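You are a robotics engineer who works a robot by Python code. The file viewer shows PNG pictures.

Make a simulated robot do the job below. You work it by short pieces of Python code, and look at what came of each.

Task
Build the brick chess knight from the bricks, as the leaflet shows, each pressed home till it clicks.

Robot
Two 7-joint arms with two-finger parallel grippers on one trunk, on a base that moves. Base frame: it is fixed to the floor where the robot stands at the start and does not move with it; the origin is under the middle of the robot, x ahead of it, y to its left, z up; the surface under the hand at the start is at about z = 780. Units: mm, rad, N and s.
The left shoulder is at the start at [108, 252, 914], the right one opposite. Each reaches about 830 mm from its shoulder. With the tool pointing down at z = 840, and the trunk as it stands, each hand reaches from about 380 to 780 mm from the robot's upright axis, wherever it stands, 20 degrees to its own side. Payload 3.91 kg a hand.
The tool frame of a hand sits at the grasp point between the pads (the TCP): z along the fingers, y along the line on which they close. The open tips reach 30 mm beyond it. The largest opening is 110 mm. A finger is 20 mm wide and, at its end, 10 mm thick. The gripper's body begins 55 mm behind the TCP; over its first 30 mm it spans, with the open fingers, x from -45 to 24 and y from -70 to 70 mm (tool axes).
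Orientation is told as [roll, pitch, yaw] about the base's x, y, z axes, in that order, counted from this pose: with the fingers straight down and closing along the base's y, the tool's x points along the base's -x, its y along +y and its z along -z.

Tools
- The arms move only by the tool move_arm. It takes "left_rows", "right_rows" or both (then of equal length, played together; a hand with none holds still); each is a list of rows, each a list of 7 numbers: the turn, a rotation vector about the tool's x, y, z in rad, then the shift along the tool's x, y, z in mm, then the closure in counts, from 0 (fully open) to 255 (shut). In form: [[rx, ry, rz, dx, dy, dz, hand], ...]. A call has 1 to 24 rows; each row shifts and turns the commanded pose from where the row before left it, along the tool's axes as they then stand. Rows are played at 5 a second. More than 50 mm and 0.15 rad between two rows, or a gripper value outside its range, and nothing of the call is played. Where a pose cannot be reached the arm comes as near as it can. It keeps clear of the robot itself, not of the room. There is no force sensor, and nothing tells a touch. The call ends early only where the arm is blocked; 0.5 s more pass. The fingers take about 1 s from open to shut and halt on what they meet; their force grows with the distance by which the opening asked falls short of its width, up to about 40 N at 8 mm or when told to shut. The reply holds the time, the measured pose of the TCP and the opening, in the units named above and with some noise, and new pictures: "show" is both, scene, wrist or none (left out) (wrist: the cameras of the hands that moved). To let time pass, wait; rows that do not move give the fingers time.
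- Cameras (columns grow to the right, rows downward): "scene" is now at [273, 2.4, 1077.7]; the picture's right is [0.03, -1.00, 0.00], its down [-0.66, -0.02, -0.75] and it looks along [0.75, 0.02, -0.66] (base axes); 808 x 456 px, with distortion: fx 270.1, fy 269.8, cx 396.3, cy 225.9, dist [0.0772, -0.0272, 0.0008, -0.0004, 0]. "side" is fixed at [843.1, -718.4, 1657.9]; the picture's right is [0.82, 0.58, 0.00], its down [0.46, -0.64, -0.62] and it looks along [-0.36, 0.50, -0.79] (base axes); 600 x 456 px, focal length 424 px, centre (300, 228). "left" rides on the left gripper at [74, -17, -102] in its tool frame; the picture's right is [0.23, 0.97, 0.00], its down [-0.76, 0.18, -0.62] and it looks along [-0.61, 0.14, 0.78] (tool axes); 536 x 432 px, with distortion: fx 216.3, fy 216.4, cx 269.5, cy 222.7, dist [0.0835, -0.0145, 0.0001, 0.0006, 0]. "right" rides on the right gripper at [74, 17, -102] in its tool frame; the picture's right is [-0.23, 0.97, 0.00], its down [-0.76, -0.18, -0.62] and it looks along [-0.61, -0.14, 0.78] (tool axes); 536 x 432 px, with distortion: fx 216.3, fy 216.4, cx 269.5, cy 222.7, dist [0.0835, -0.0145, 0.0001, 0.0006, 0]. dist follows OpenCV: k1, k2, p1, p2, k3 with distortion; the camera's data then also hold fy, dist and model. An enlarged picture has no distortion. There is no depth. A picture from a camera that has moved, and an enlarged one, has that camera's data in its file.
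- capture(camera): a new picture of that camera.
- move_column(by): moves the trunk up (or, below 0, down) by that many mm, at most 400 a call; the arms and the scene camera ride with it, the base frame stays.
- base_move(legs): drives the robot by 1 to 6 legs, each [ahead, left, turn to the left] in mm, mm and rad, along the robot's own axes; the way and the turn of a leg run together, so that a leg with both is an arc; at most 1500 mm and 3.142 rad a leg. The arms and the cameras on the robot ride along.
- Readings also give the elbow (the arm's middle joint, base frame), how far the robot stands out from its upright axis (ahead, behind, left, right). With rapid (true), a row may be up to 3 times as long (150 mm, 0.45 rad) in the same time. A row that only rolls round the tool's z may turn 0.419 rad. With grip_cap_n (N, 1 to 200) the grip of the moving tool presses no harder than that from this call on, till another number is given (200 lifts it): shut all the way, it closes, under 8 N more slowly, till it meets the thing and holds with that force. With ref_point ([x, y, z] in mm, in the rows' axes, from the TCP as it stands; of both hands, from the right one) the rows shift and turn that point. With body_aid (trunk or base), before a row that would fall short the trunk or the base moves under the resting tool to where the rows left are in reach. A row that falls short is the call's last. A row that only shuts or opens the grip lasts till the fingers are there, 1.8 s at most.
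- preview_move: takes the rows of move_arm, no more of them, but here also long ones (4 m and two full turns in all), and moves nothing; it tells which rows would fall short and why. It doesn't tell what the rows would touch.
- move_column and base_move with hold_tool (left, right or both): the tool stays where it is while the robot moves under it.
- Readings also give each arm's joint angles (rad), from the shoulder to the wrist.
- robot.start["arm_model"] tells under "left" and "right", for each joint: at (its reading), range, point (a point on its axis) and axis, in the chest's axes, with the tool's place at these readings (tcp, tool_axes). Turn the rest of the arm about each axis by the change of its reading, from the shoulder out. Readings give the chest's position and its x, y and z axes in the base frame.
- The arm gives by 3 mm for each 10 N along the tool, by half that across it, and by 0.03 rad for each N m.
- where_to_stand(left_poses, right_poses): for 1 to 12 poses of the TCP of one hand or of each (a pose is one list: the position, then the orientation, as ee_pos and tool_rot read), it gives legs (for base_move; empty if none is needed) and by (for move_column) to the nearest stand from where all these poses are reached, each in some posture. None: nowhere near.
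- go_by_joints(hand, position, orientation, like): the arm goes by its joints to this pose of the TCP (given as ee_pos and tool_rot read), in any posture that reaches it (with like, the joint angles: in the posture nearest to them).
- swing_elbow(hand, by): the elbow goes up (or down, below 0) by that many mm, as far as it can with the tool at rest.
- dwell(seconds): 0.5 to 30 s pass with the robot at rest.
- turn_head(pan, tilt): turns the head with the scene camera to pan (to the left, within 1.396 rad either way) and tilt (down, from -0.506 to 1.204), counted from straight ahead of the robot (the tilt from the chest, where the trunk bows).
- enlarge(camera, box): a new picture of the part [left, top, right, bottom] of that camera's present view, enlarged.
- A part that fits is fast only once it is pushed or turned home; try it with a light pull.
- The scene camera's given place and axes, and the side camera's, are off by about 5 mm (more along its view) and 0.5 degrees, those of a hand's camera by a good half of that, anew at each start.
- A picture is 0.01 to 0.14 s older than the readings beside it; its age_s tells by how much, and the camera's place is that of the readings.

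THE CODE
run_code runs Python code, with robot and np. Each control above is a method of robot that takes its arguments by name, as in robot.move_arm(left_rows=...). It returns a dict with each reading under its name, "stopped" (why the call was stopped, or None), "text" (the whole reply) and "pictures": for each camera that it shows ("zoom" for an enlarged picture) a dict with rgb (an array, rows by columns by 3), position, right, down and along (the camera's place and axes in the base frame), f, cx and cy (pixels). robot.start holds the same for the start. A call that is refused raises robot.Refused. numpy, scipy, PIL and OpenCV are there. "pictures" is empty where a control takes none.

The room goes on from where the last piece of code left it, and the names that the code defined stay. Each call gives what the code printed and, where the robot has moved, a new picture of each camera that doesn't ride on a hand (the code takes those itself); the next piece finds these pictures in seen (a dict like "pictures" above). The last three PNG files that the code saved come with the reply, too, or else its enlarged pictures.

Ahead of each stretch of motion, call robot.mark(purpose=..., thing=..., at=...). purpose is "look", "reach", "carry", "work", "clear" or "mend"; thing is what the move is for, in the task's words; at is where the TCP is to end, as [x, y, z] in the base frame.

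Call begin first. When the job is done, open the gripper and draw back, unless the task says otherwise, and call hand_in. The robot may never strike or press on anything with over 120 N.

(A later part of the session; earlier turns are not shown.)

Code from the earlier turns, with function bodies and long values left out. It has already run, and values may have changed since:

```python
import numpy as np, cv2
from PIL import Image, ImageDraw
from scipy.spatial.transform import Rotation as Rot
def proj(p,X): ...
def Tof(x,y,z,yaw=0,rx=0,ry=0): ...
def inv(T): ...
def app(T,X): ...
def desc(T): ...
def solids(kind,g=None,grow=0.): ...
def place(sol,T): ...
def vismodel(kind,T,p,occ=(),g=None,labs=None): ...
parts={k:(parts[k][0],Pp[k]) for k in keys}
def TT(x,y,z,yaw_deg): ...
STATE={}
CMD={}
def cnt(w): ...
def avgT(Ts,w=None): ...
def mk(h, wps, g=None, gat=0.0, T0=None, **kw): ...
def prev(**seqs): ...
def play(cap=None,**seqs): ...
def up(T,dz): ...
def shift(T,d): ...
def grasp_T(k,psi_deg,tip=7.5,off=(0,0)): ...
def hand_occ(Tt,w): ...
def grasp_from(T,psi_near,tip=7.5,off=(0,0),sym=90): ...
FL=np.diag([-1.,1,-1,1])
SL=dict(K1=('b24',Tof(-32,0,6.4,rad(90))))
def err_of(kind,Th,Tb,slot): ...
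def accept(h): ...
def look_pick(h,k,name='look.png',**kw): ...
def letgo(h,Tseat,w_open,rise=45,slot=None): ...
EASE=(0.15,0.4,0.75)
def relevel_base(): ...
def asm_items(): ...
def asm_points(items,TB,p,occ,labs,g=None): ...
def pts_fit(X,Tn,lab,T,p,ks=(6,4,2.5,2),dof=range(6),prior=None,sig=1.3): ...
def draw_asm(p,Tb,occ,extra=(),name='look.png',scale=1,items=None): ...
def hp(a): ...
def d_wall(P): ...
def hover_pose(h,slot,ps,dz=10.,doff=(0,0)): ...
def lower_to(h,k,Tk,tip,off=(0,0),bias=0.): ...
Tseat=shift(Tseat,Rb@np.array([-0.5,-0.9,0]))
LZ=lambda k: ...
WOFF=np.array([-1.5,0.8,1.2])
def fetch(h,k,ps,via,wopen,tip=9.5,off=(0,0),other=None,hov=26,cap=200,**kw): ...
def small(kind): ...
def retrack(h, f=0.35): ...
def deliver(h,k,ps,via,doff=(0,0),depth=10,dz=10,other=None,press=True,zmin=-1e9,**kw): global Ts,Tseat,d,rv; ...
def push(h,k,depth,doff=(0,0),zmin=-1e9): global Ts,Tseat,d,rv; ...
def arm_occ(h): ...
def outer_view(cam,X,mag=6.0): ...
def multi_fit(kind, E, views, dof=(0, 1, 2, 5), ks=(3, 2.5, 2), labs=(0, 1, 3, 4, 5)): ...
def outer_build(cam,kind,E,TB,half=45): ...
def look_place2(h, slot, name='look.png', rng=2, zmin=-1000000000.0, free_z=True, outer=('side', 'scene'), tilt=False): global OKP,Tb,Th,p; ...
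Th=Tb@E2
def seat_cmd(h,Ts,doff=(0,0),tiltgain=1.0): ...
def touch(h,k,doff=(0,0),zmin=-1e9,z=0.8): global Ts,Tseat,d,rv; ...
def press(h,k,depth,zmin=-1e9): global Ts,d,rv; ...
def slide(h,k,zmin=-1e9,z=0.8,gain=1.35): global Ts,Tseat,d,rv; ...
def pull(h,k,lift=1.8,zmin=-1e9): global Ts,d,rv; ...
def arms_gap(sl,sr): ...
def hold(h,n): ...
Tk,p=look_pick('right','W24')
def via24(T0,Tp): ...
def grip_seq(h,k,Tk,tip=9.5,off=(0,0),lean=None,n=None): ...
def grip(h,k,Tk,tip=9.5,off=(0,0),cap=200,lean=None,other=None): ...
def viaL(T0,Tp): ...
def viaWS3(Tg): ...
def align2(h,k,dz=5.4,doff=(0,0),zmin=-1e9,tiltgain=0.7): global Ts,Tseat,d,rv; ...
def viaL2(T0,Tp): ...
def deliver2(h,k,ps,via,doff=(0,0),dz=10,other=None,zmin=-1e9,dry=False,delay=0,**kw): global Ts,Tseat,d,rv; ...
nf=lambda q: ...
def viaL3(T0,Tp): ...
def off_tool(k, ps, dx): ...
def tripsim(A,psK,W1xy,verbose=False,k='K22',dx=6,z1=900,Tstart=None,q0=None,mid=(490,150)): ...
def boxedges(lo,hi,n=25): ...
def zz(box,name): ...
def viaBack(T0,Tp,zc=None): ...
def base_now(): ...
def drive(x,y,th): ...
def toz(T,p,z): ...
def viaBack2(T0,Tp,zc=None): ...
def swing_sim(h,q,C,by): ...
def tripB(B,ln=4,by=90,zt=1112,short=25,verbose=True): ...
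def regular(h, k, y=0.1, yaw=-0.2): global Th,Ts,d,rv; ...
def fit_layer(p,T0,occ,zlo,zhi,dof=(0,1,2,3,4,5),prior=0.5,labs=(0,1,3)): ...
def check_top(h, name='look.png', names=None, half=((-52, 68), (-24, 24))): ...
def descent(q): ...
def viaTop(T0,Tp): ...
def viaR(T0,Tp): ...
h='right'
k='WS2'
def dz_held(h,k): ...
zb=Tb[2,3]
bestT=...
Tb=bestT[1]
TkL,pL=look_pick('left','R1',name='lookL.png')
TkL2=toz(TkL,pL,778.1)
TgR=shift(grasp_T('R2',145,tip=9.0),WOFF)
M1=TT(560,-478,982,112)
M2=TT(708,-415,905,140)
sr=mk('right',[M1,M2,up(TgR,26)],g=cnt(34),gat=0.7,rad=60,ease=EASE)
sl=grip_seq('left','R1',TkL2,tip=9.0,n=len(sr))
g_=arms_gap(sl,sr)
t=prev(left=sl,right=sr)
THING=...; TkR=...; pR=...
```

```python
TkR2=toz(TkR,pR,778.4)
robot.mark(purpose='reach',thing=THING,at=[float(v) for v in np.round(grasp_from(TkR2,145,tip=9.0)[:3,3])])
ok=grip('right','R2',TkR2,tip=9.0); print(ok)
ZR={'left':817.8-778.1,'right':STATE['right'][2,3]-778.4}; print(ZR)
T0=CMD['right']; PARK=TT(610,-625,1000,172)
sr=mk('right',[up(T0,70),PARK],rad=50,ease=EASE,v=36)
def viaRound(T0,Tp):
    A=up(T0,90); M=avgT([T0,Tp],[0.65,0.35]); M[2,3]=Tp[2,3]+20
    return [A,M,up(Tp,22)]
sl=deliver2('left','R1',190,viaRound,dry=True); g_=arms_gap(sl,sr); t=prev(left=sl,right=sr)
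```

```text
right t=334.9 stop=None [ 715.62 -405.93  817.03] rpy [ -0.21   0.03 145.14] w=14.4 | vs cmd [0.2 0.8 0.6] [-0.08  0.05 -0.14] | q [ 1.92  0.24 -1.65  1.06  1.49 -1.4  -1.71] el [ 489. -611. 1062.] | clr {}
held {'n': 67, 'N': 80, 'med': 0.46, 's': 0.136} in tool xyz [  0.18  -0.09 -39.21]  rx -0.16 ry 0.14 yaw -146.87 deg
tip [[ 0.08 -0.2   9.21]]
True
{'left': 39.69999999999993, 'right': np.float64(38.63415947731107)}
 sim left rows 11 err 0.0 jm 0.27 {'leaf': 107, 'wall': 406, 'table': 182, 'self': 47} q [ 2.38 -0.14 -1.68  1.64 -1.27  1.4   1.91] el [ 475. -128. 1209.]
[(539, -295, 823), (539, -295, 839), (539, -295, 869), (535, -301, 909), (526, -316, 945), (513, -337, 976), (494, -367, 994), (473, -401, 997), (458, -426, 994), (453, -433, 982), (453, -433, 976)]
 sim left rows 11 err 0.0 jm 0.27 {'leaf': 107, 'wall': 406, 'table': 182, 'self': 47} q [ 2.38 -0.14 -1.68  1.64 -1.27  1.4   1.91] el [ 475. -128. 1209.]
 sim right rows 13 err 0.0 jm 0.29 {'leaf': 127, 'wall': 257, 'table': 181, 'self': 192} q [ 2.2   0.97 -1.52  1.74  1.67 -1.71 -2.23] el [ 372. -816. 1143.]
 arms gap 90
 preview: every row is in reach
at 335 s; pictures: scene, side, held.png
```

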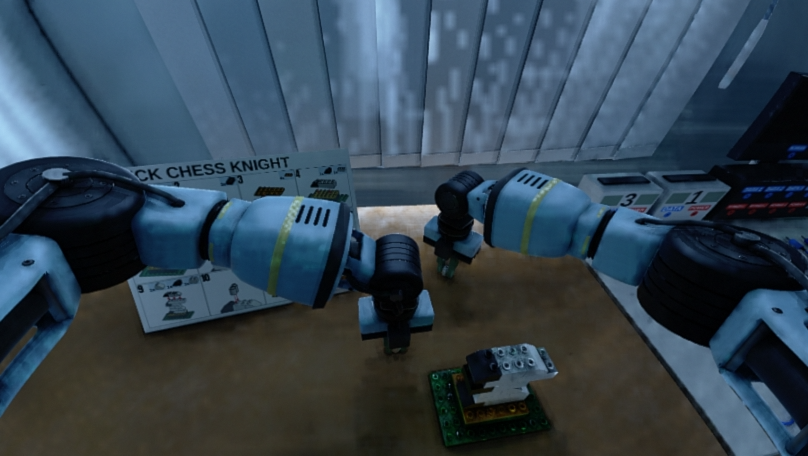

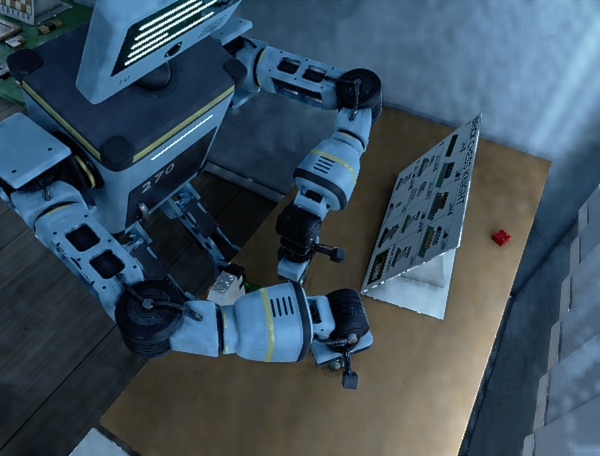

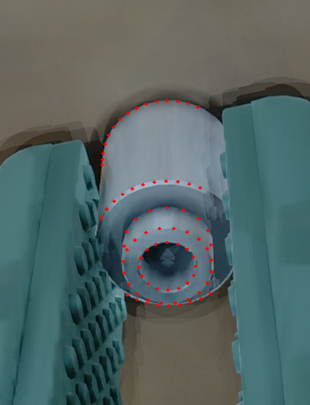

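```python
robot.mark(purpose='carry',thing=THING,at=[float(v) for v in np.round(hover_pose('left',SL['R1'][1],190,dz=0)[:3,3])])
r=play(left=sl,right=sr); retrack('left')
h='left'; k='R1'
Ts,d,rv=look_place2(h,SL[k][1],free_z=True,rng=3); print('in tool',desc(inv(p['Tt']@FL)@Th))
ims=[]
for cam in('side','scene'):
    z,T,oc,info=outer_build(cam,'round',inv(Tb)@Th,Tb); print(cam,info); ims.append(draw_asm(z,T,oc,[('round',T@inv(Tb)@Th)],name=None,scale=2))
    Image.fromarray(ims[-1]).save('o_%s.png'%cam)
```

```text
left t=337.9 stop=None [ 452.82 -434.4   976.51] rpy [  -0.09   -0.44 -170.15] w=14.2 | vs cmd [-0.8  1.1 -0.4] [ 0.09 -0.44  0.15] | q [ 2.39 -0.13 -1.68  1.64 -1.26  1.41  1.9 ] el [ 474. -132. 1209.] | clr {'self': 48}
right t=337.9 stop=None [ 610.19 -625.31 1000.78] rpy [  0.46   0.17 171.95] w=14.4 | vs cmd [ 0.2  0.3 -0.8] [-0.46  0.17  0.05] | q [ 2.23  0.97 -1.53  1.74  1.68 -1.72 -2.22] el [ 373. -814. 1147.] | clr {}
build xyz [ 462.25 -441.6   778.25]  rx -0.17 ry 0.10 yaw -79.97 deg {'n': 526, 'N': 562, 'med': 0.36, 's': 0.126} | part pts [68, 19, 11] slip [ 0.02 -0.02 -0.1 ]
ERR in plate frame [-0.81 -1.36 10.71] rot deg [ 0.14 -0.09 -0.  ]
in tool xyz [  0.56   0.26 -40.41]  rx 0.00 ry -0.42 yaw 167.34 deg
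side {'n': 553, 'N': 618, 'med': 0.27, 's': 0.125}
scene {'n': 611, 'N': 669, 'med': 0.33, 's': 0.129}
at 338 s; pictures: scene, side, look.png, o_side.png, o_scene.png
```

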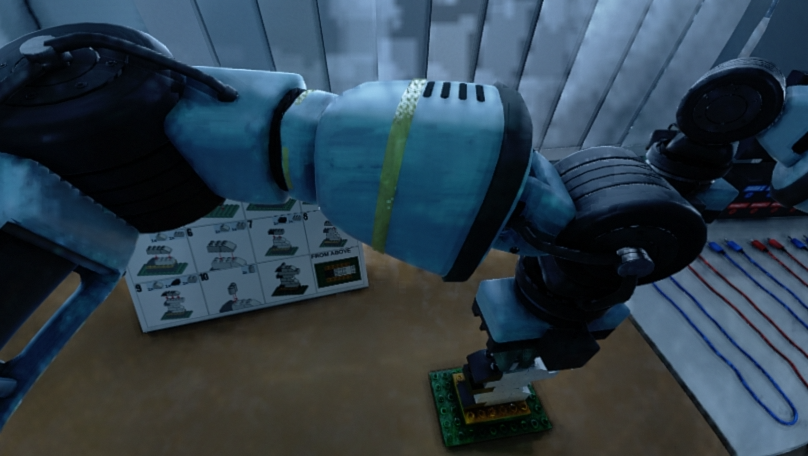

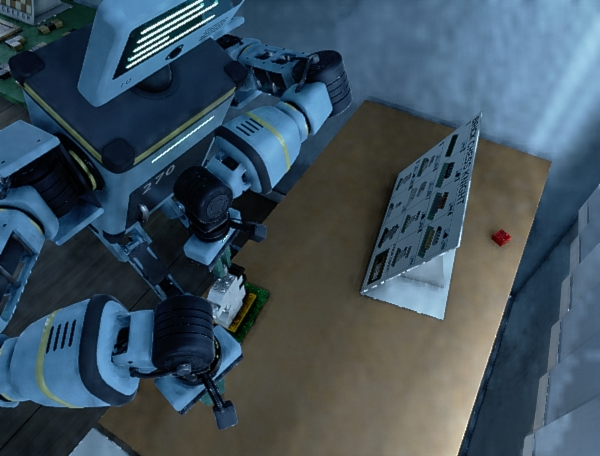

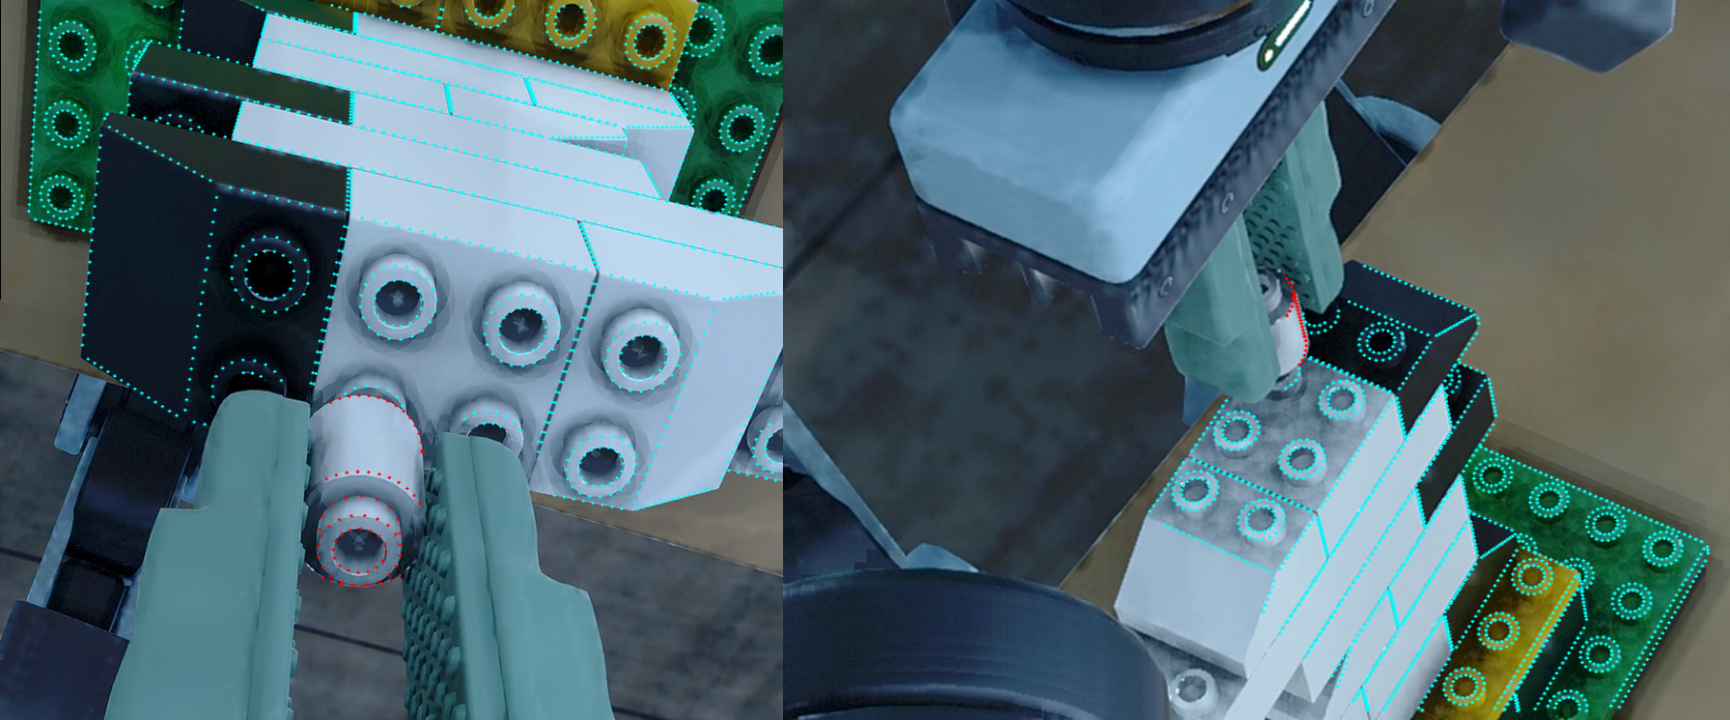

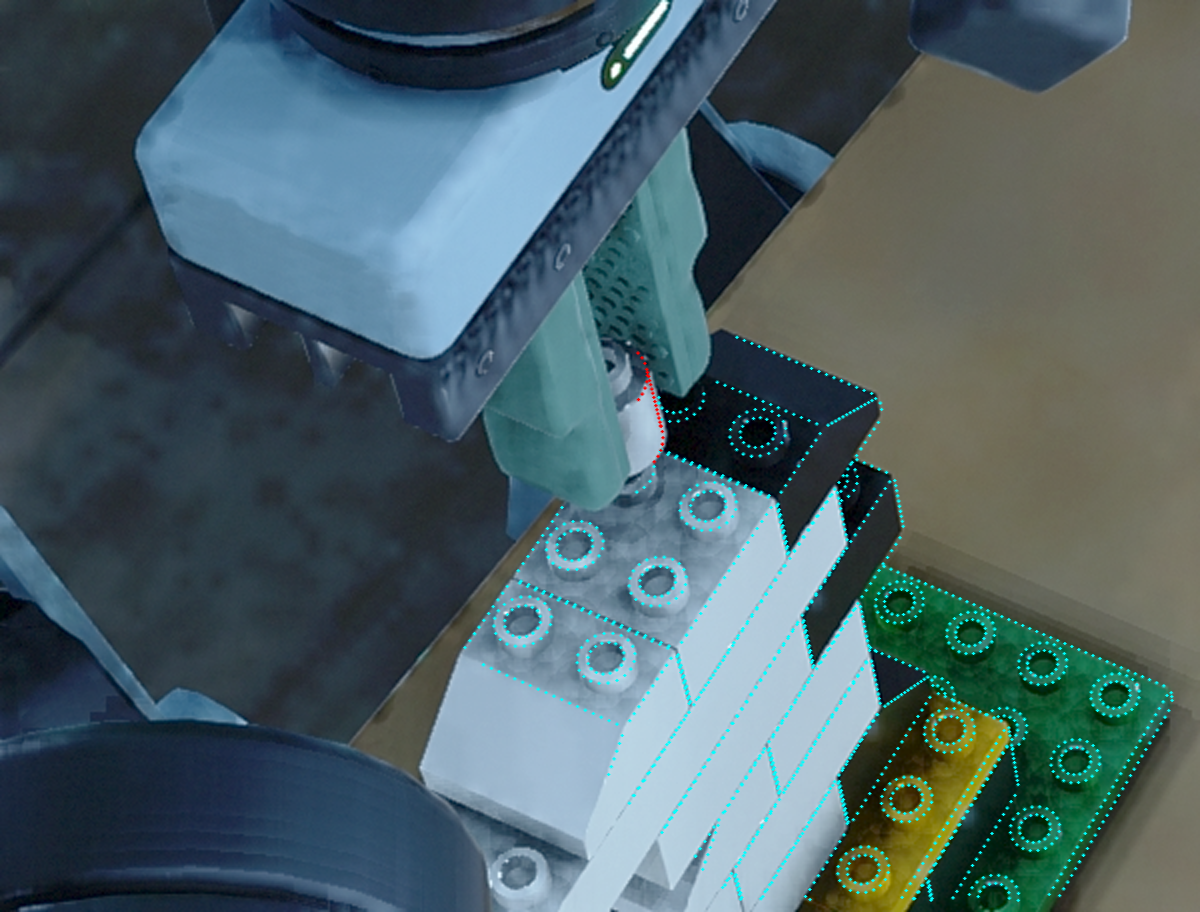

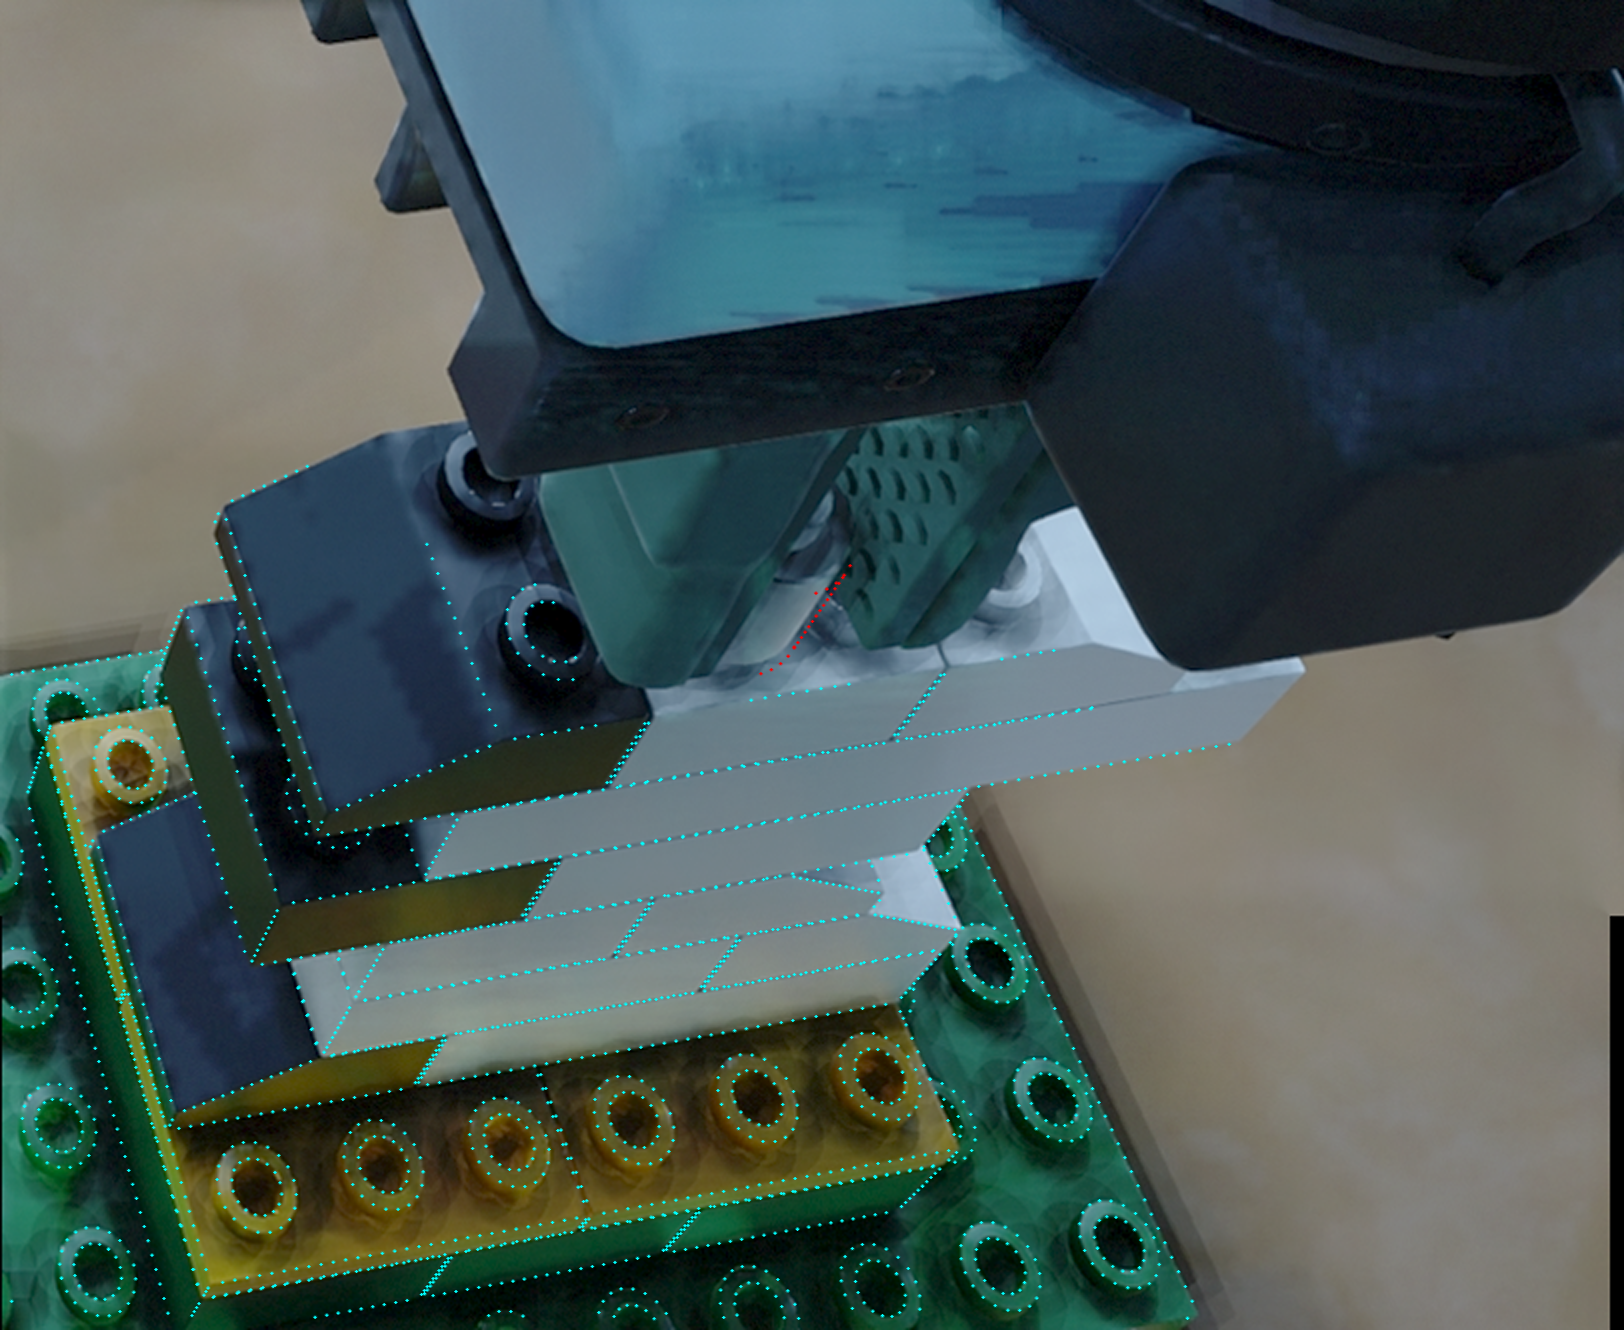

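```python
def round_depth(h,E0,dzs=(0,0.7,1.4,2.1)):
    cam_b=app(inv(Tb),[p['position']])[0]; m=E0[:3,3]+[0,0,14]; ray=(cam_b-m); ray/=ray[2]; rows=[]
    for cam in('side','scene'):
        z,T,oc,info=outer_build(cam,'round',E0,Tb)
        X,Tn,lab,j=asm_points(asm_items(),T,z,oc+place(solids('round',grow=1.5),T@E0),(0,1,3,4,5)); kk=X[:,2]>105
        T,info=pts_fit(X[kk],Tn[kk],lab[kk],T,z,ks=(3,2.5,2),dof=(0,1),prior=0.0); print(cam,info)
        c=proj(z,app(T@E0,[[0,0,9]]))[0]; R_=45 if cam=='side' else 75; S=200/R_; row=[]
        for dz in dzs:
            E=shift(E0,ray*dz); X,Tn,lab,v=vismodel('round',T@E,z,[],labs=(0,1,3,4,5))
            M=np.array([[S,0,200-S*c[0]],[0,S,200-S*c[1]]]); a=cv2.warpAffine(((z['rgb']/255.)**0.6*255).astype(np.uint8),M,(400,400),flags=cv2.INTER_CUBIC)
            for q in proj(z,app(T@E,X[v]))@M[:,:2].T+M[:,2]: cv2.circle(a,(int(q[0]*8),int(q[1]*8)),10,(255,0,0),-1,cv2.LINE_AA,3)
            cv2.putText(a,'%.1f'%dz,(5,25),0,0.8,(255,255,0),2); row.append(a)
        rows.append(np.hstack(row))
    Image.fromarray(np.vstack(rows)).save('rd.png'); return ray
E0=inv(Tb)@Th; ray=round_depth('left',E0); print(ray)
```

```text
side {'n': 521, 'N': 681, 'med': 0.48}
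scene {'n': 348, 'N': 428, 'med': 0.66}
[-0.13  0.59  1.  ]
at 338 s; pictures: rd.png
```

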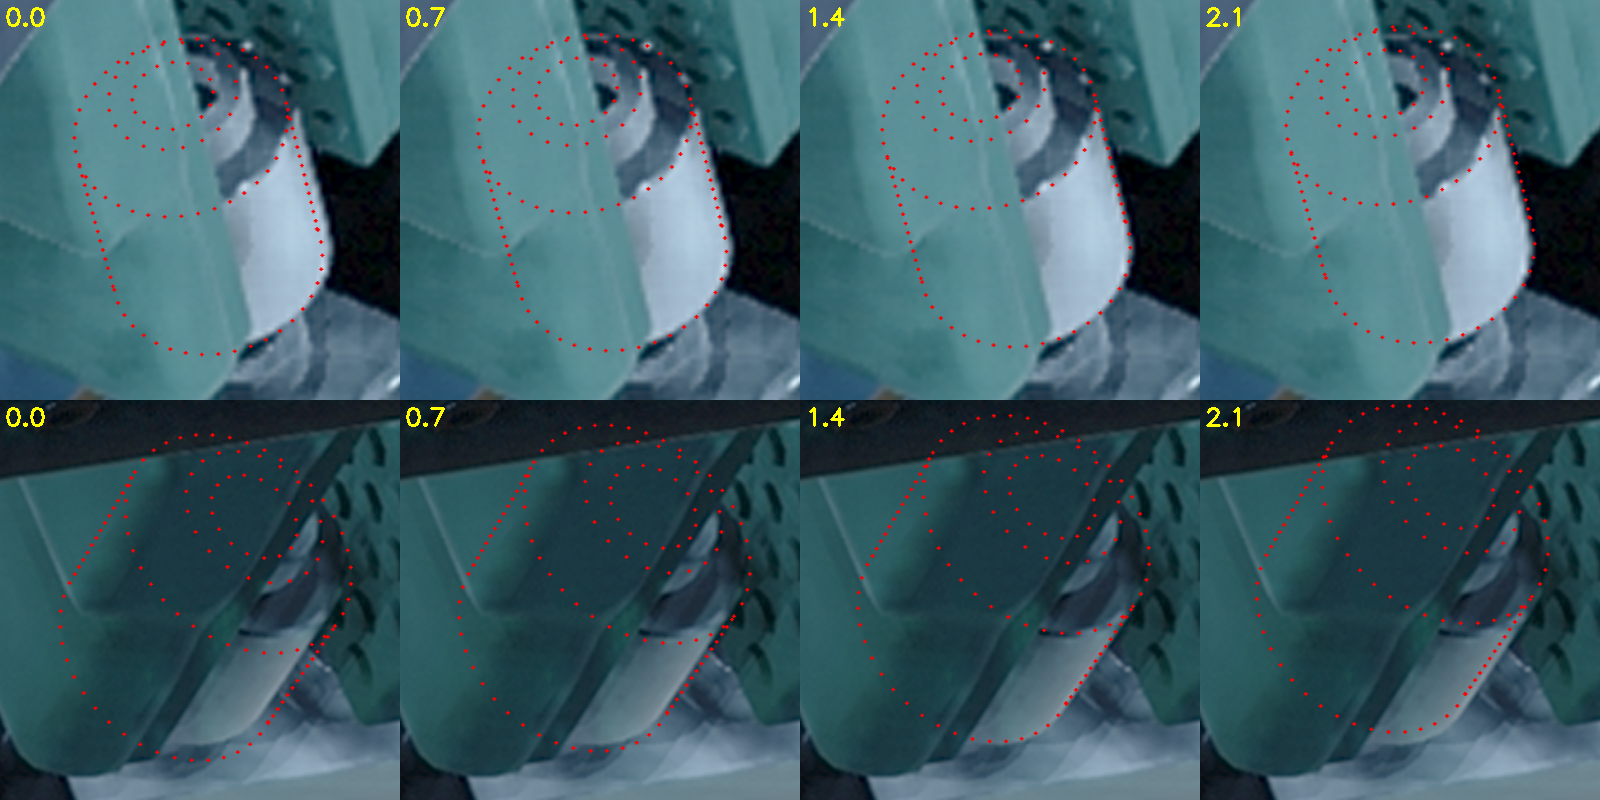

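```python
Th=Tb@shift(E0,ray*1.25); Ts,d,rv=err_of('round',Th,Tb,SL[k][1]); print(d,rv)
ok=align2(h,k,dz=5.6,tiltgain=0.5); print('align',ok)
if ok:
    ok=touch(h,k,z=1.6); print('touch',ok)
```

```text
[-0.96 -0.62 11.96] [ 0.14 -0.09 -0.  ]
left t=338.8 stop=None [ 453.5  -435.24  970.48] rpy [  -0.1    -0.41 -170.16] w=14.2 | vs cmd [-0.7  0.7 -0.7] [ 0.02 -0.19  0.11] | q [ 2.38 -0.14 -1.69  1.64 -1.27  1.4   1.9 ] el [ 475. -129. 1203.] | clr {'self': 51}
build xyz [ 462.26 -441.78  779.01]  rx -0.13 ry 0.07 yaw -80.00 deg {'n': 501, 'N': 533, 'med': 0.35, 's': 0.13} | part pts [64] slip [-0.02  0.06  0.  ]
ERR in plate frame [-0.18  0.03  5.19] rot deg [ 0.13 -0.06 -0.  ]
align True
left t=339.7 stop=None [ 453.26 -434.72  967.18] rpy [  -0.05   -0.35 -170.21] w=14.2 | vs cmd [-0.9 -0.1 -0.9] [-0.06 -0.07  0.16] | q [ 2.38 -0.14 -1.69  1.64 -1.27  1.4   1.9 ] el [ 474. -127. 1203.] | clr {'self': 52}
build xyz [ 462.14 -441.02  777.78]  rx -0.12 ry 0.06 yaw -80.05 deg {'n': 490, 'N': 521, 'med': 0.35, 's': 0.13} | part pts [62] slip [-0.01  0.03  0.  ]
ERR in plate frame [ 0.08 -0.05  3.11] rot deg [ 0.18 -0.1  -0.  ]
touch True
at 340 s; pictures: scene, side, look.png
```

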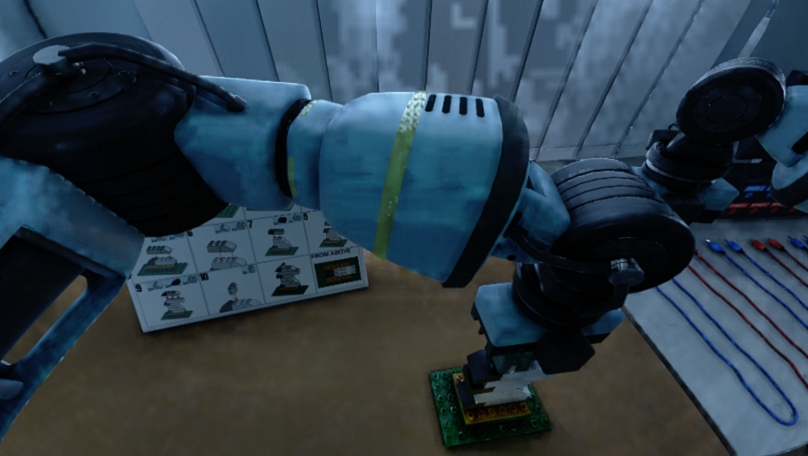

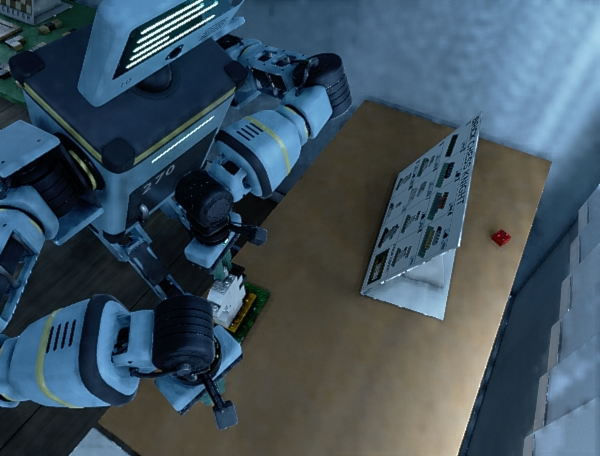

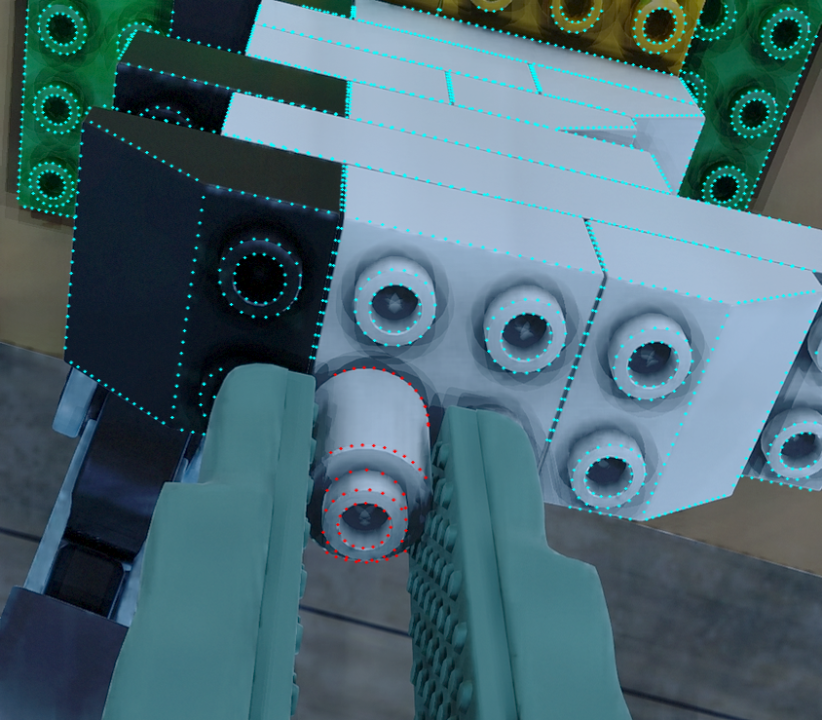

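```python
ok=press(h,k,4.8); print('press',ok,'deflection',STATE[h][2,3]-CMD[h][2,3]); dz0,T=dz_held(h,k)
```

```text
left t=340.5 stop=None [ 453.1  -434.75  965.07] rpy [   0.03   -0.29 -170.19] w=14.2 | vs cmd [-1.  -0.1 -5.2] [-0.14 -0.02  0.14] | q [ 2.37 -0.14 -1.7   1.64 -1.28  1.39  1.9 ] el [ 473. -128. 1203.] | clr {'self': 54}
build xyz [ 462.02 -441.18  778.8 ]  rx -0.12 ry 0.01 yaw -80.05 deg {'n': 464, 'N': 532, 'med': 0.4, 's': 0.116} | part pts [62] slip [-0.11 -0.1   0.  ]
ERR in plate frame [ 0.2  -0.17 -0.01] rot deg [ 0.24 -0.13 -0.  ]
press True deflection 5.22924144971762
build xyz [ 462.03 -441.18  778.82]  rx -0.11 ry 0.03 yaw -80.04 deg {'n': 840, 'N': 1098, 'med': 0.49} R1 dz 0.38 {'n': 54, 'N': 69, 'med': 0.44}
at 341 s; pictures: scene, side, look.png
```

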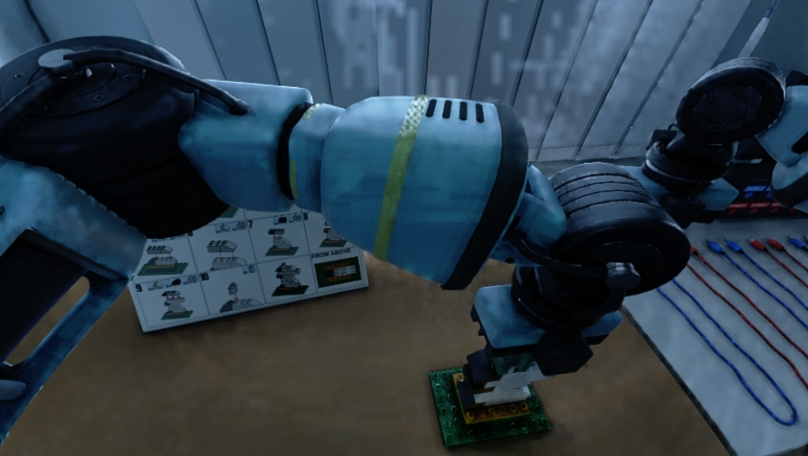

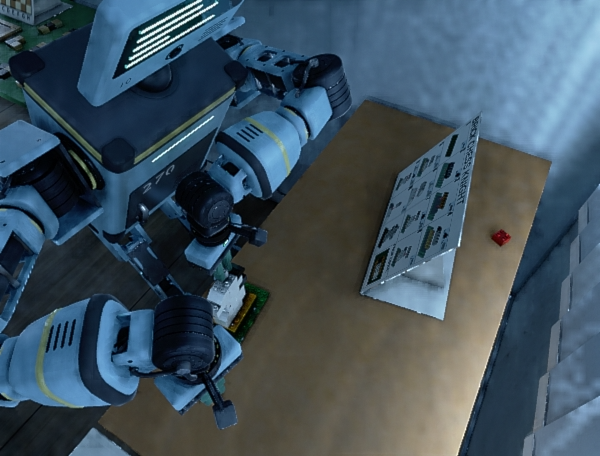

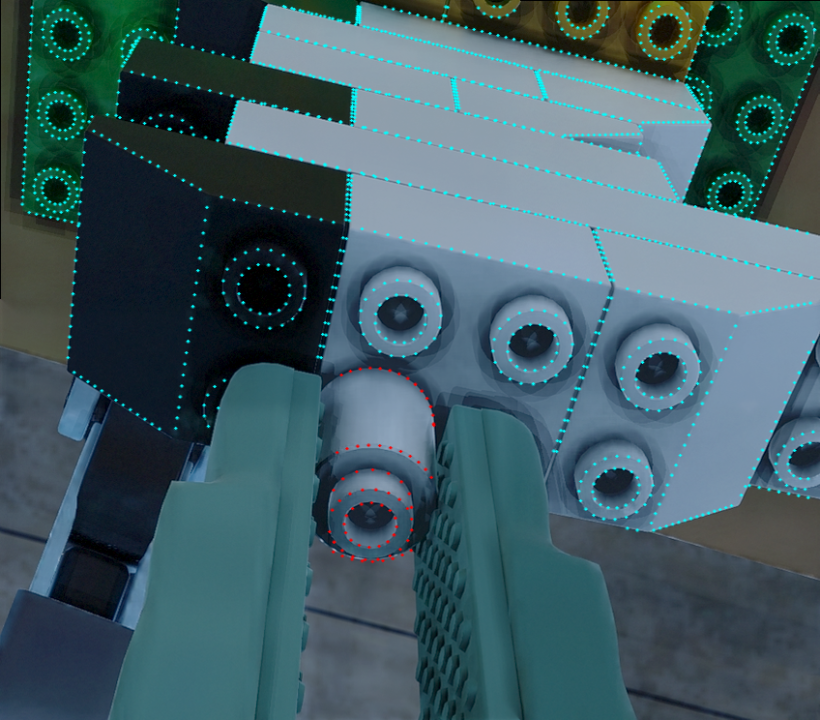

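```python
ok=pull(h,k,1.4); print('pull',ok)
if ok:
    accept(h); letgo(h,up(Tseat,-0.4),28,rise=34); relevel_base()
    T=check_top('left',names=['KS2','W22b','WS2','R1'],name='top.png')
```

```text
left t=341.3 stop=None [ 453.63 -434.86  964.77] rpy [  -0.1    -0.38 -170.28] w=14.2 | vs cmd [-0.5  0.1  1.3] [ 0.   -0.1   0.23] | q [ 2.37 -0.14 -1.69  1.64 -1.28  1.39  1.9 ] el [ 473. -131. 1201.] | clr {'self': 53}
build xyz [ 462.25 -441.01  778.3 ]  rx -0.18 ry 0.13 yaw -80.12 deg {'n': 467, 'N': 505, 'med': 0.35, 's': 0.131} | part pts [61] slip [0.01 0.02 0.  ]
ERR in plate frame [ 0.14 -0.12  0.16] rot deg [ 0.22 -0.11 -0.  ]
plate rose -0.5, gap change 0.17
pull True
left t=342.9 stop=None [ 455.02 -434.8   998.34] rpy [  -0.05   -0.38 -170.17] w=28.4 | vs cmd [ 0.9  0.3 -0.3] [-0.05 -0.11  0.12] | q [ 2.42 -0.13 -1.64  1.61 -1.23  1.45  1.89] el [ 472. -128. 1215.] | clr {'self': 42}
build xyz [ 462.82 -441.08  778.02]  rx -0.11 ry 0.10 yaw -80.00 deg {'n': 1045, 'N': 1335, 'med': 0.47}
KS2 dz 0.19 {'n': 153, 'N': 212, 'med': 0.77}
W22b dz -0.02 {'n': 191, 'N': 224, 'med': 0.58}
WS2 dz 0.06 {'n': 190, 'N': 213, 'med': 0.65}
R1 dz 0.22 {'n': 107, 'N': 125, 'med': 0.46}
at 343 s; pictures: scene, side, look.png, top.png
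```

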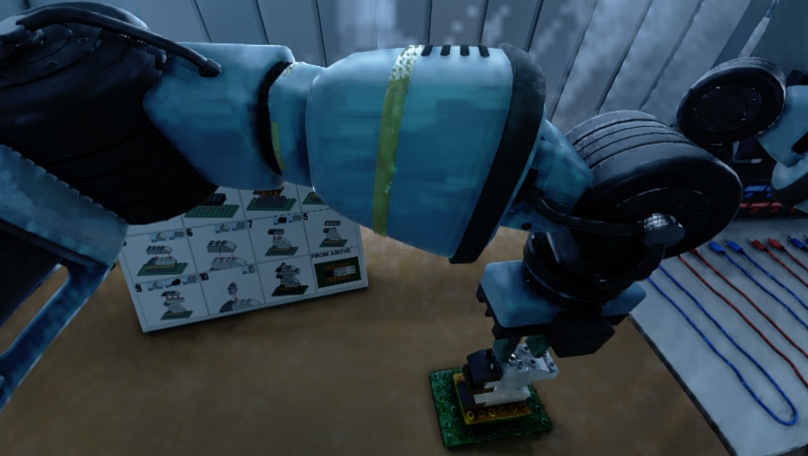

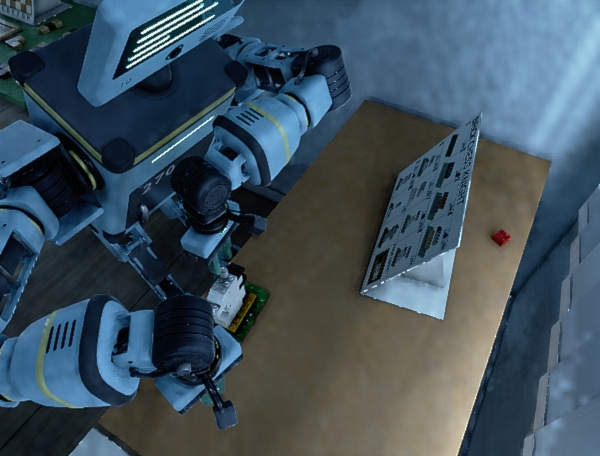

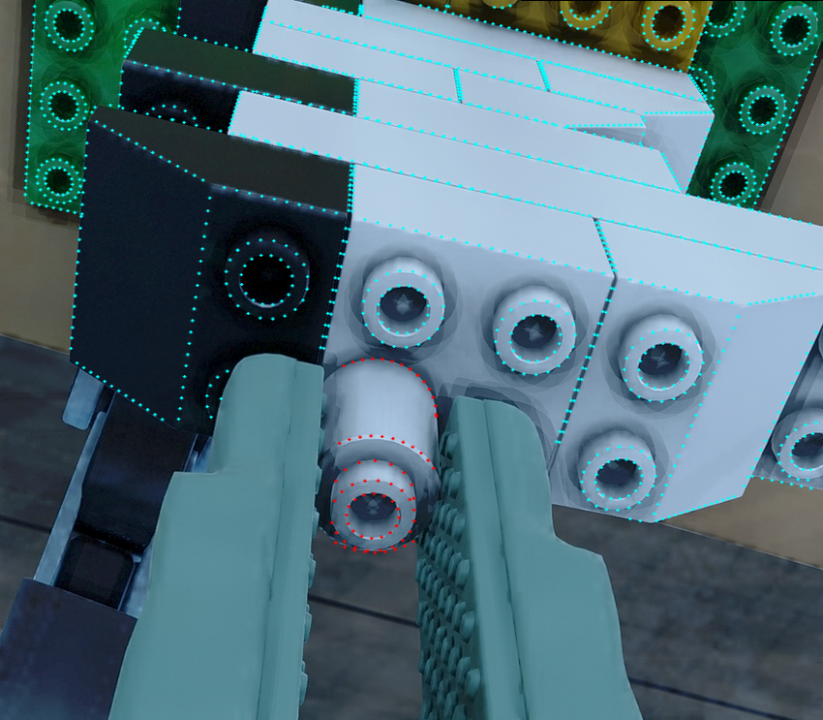

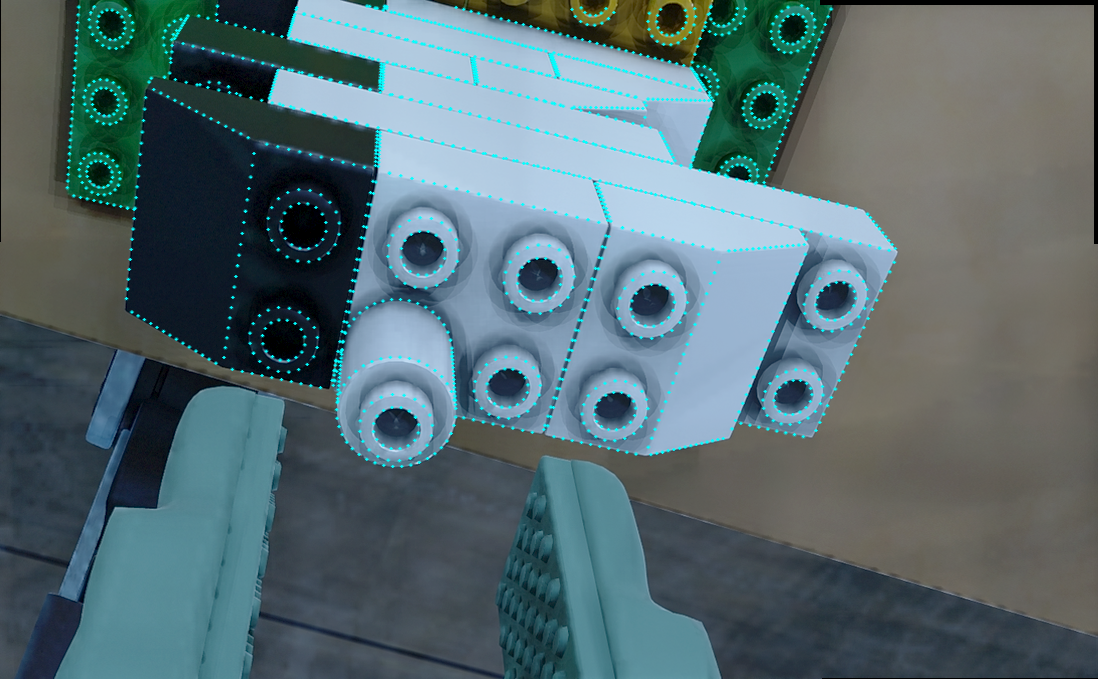

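```python
T0=CMD['left']; LF=TT(490,-70,1000,150)
sl=mk('left',[shift(T0,[14,50,4]),LF],g=0,gat=1.2,rad=40,ease=EASE)
def viaR2(T0,Tp):
    B=up(Tp,26); B[:3,3]+=parts['BASE'][1][:3,1]*6
    return [B]
h='right'; k='R2'
sr=deliver2('right','R2',190,viaR2,doff=(0,1.4),dry=True,delay=4); g_=arms_gap(sl,sr); t=prev(left=sl,right=sr)
if g_>40 and 'every row' in t:
    robot.mark(purpose='carry',thing=THING,at=[float(v) for v in np.round(hover_pose(h,SL[k][1],190,dz=0)[:3,3])])
    r=play(left=sl,right=sr); retrack(h)
    Ts,d,rv=look_place2(h,SL[k][1],free_z=False,rng=3); print('in tool',desc(inv(p['Tt']@FL)@Th))
    E0=inv(Tb)@Th; ray=round_depth(h,E0,dzs=(-0.7,0,0.7,1.4))
```

```text
sim right rows 14 err 0.0 jm 0.29 {'leaf': 267, 'wall': 364, 'table': 295, 'self': 65} q [ 2.21  0.66 -1.52  2.22  1.73 -1.61 -1.75] el [ 443. -738. 1148.]
[(610, -625, 1000), (610, -625, 1000), (610, -625, 1000), (610, -625, 1000), (607, -620, 1000), (598, -607, 1000), (582, -584, 1000), (561, -552, 1000), (540, -520, 1001), (518, -488, 1001), (497, -456, 1000), (480, -434, 994), (475, -431, 981), (474, -431, 975)]
 sim left rows 12 err 0.0 jm 0.28 {'leaf': 206, 'wall': 201, 'table': 316, 'self': 42} q [ 2.38  1.   -1.64  2.23 -1.33  1.62  0.71] el [ 361.  210. 1168.]
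 sim right rows 14 err 0.0 jm 0.29 {'leaf': 267, 'wall': 364, 'table': 295, 'self': 65} q [ 2.21  0.66 -1.52  2.22  1.73 -1.61 -1.75] el [ 443. -738. 1148.]
 arms gap 136
 preview: every row is in reach
left t=346.2 stop=None [ 490.87  -70.71 1001.02] rpy [ -0.19   0.22 149.89] w=110.1 | vs cmd [ 1.1  0.2 -1. ] [0.19 0.22 0.11] | q [ 2.36  1.   -1.63  2.23 -1.34  1.62  0.71] el [ 363.  210. 1169.] | clr {}
right t=346.2 stop=None [ 474.83 -432.16  974.33] rpy [  -0.1    -0.29 -170.05] w=14.4 | vs cmd [1.  1.2 0.7] [ 0.1  -0.29  0.05] | q [ 2.19  0.66 -1.52  2.21  1.72 -1.61 -1.76] el [ 442. -737. 1148.] | clr {'self': 74}
build xyz [ 463.01 -441.01  779.1 ]  rx -0.14 ry -0.05 yaw -80.21 deg {'n': 461, 'N': 535, 'med': 0.42, 's': 0.108} | part pts [59] slip [-0.01 -0.01  0.  ]
ERR in plate frame [1.28 4.37 8.96] rot deg [-0.17 -0.06 -0.  ]
in tool xyz [  0.19  -0.08 -39.21]  rx -0.16 ry 0.14 yaw -146.87 deg
side {'n': 525, 'N': 689, 'med': 0.44}
scene {'n': 754, 'N': 930, 'med': 0.64}
at 346 s; pictures: scene, side, look.png, rd.png
```

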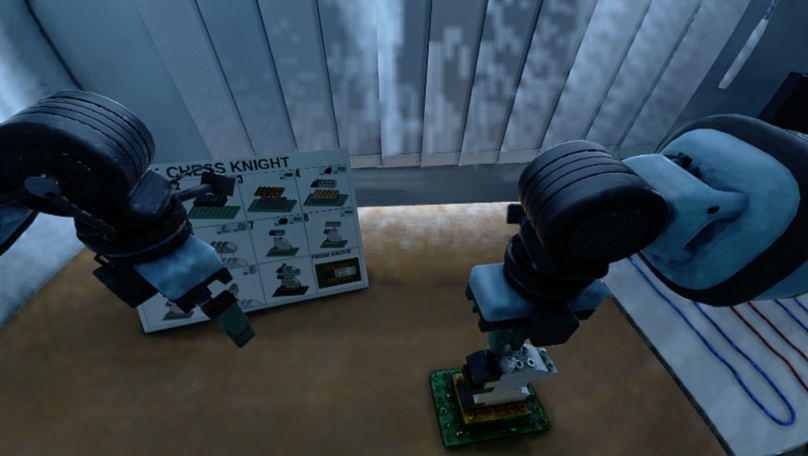

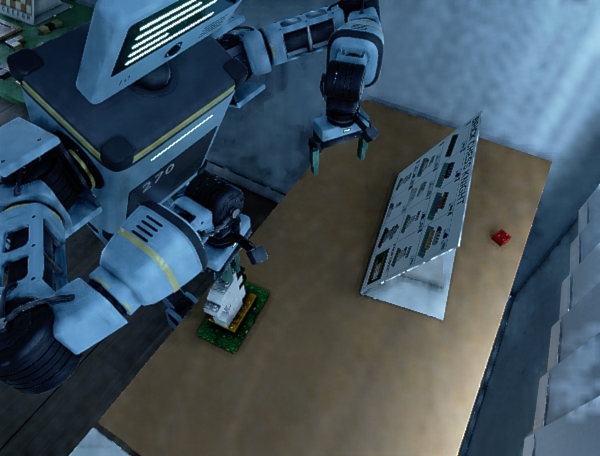

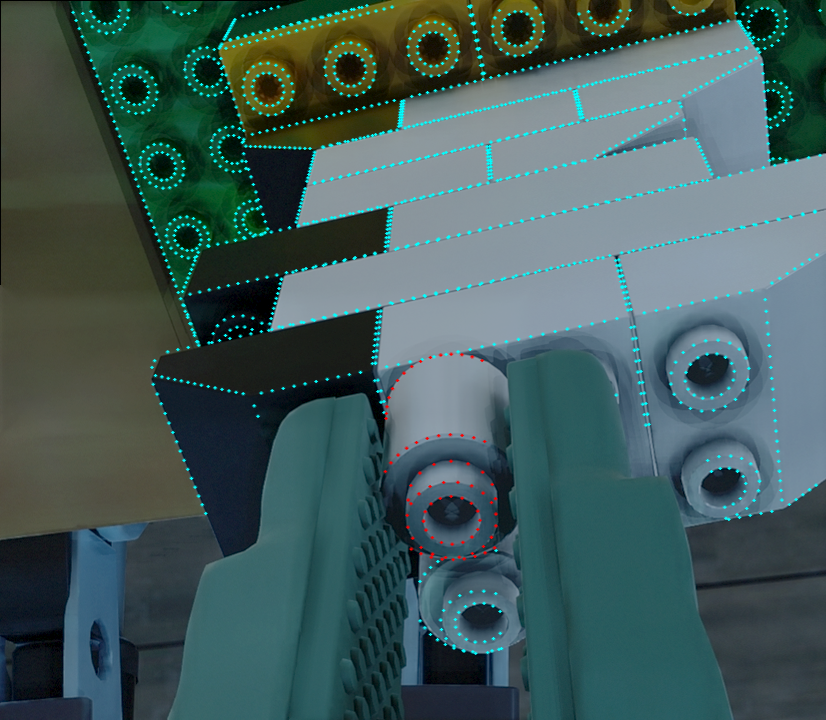

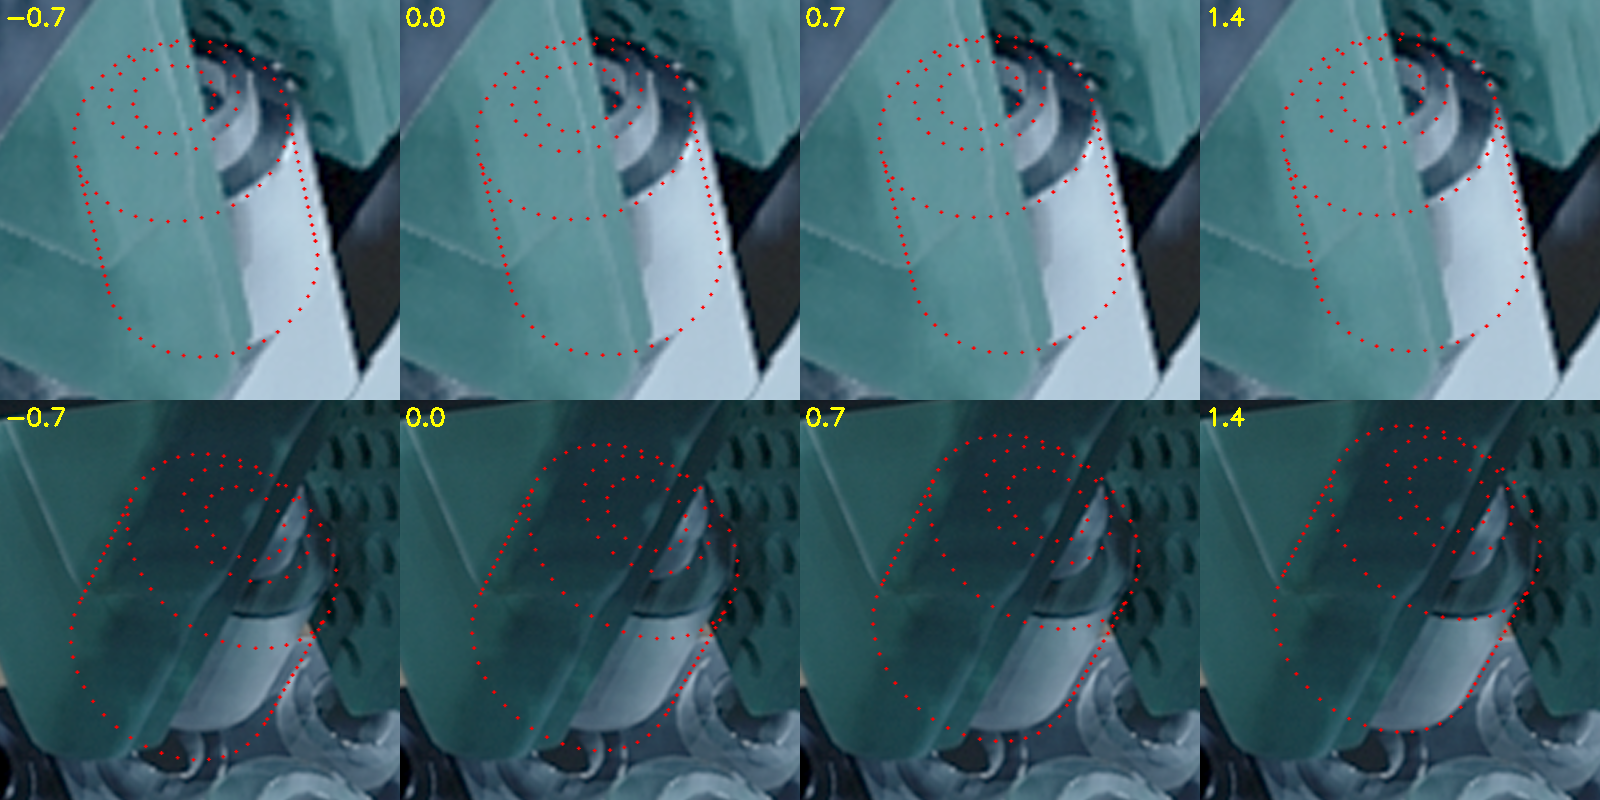

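```python
occ=hand_occ(p['Tt'],p['w'])+place(solids('round',grow=1.0),Th)
for nm,lo in(('all',-1),('top',105)):
    T,info=fit_layer(p,Tb,occ,lo,300,prior=0.3,labs=(0,1,3,4,5)); print(nm,desc(T),info,np.round((inv(T)@Th)[:3,3]-SL[k][1][:3,3],2))
ray=round_depth(h,E0,dzs=(1.1,1.4,1.7,2.0)); print(ray)
```

```text
all xyz [ 462.94 -440.96  778.8 ]  rx -0.00 ry 0.02 yaw -80.21 deg {'n': 1318, 'N': 1620, 'med': 0.56} [1.16 4.82 9.22]
top xyz [ 463.21 -440.76  778.79]  rx 0.07 ry 0.11 yaw -79.93 deg {'n': 427, 'N': 509, 'med': 0.63} [1.13 4.74 9.2 ]
side {'n': 523, 'N': 689, 'med': 0.42}
scene {'n': 755, 'N': 930, 'med': 0.65}
[0.13 0.58 1.  ]
at 346 s; pictures: rd.png
```

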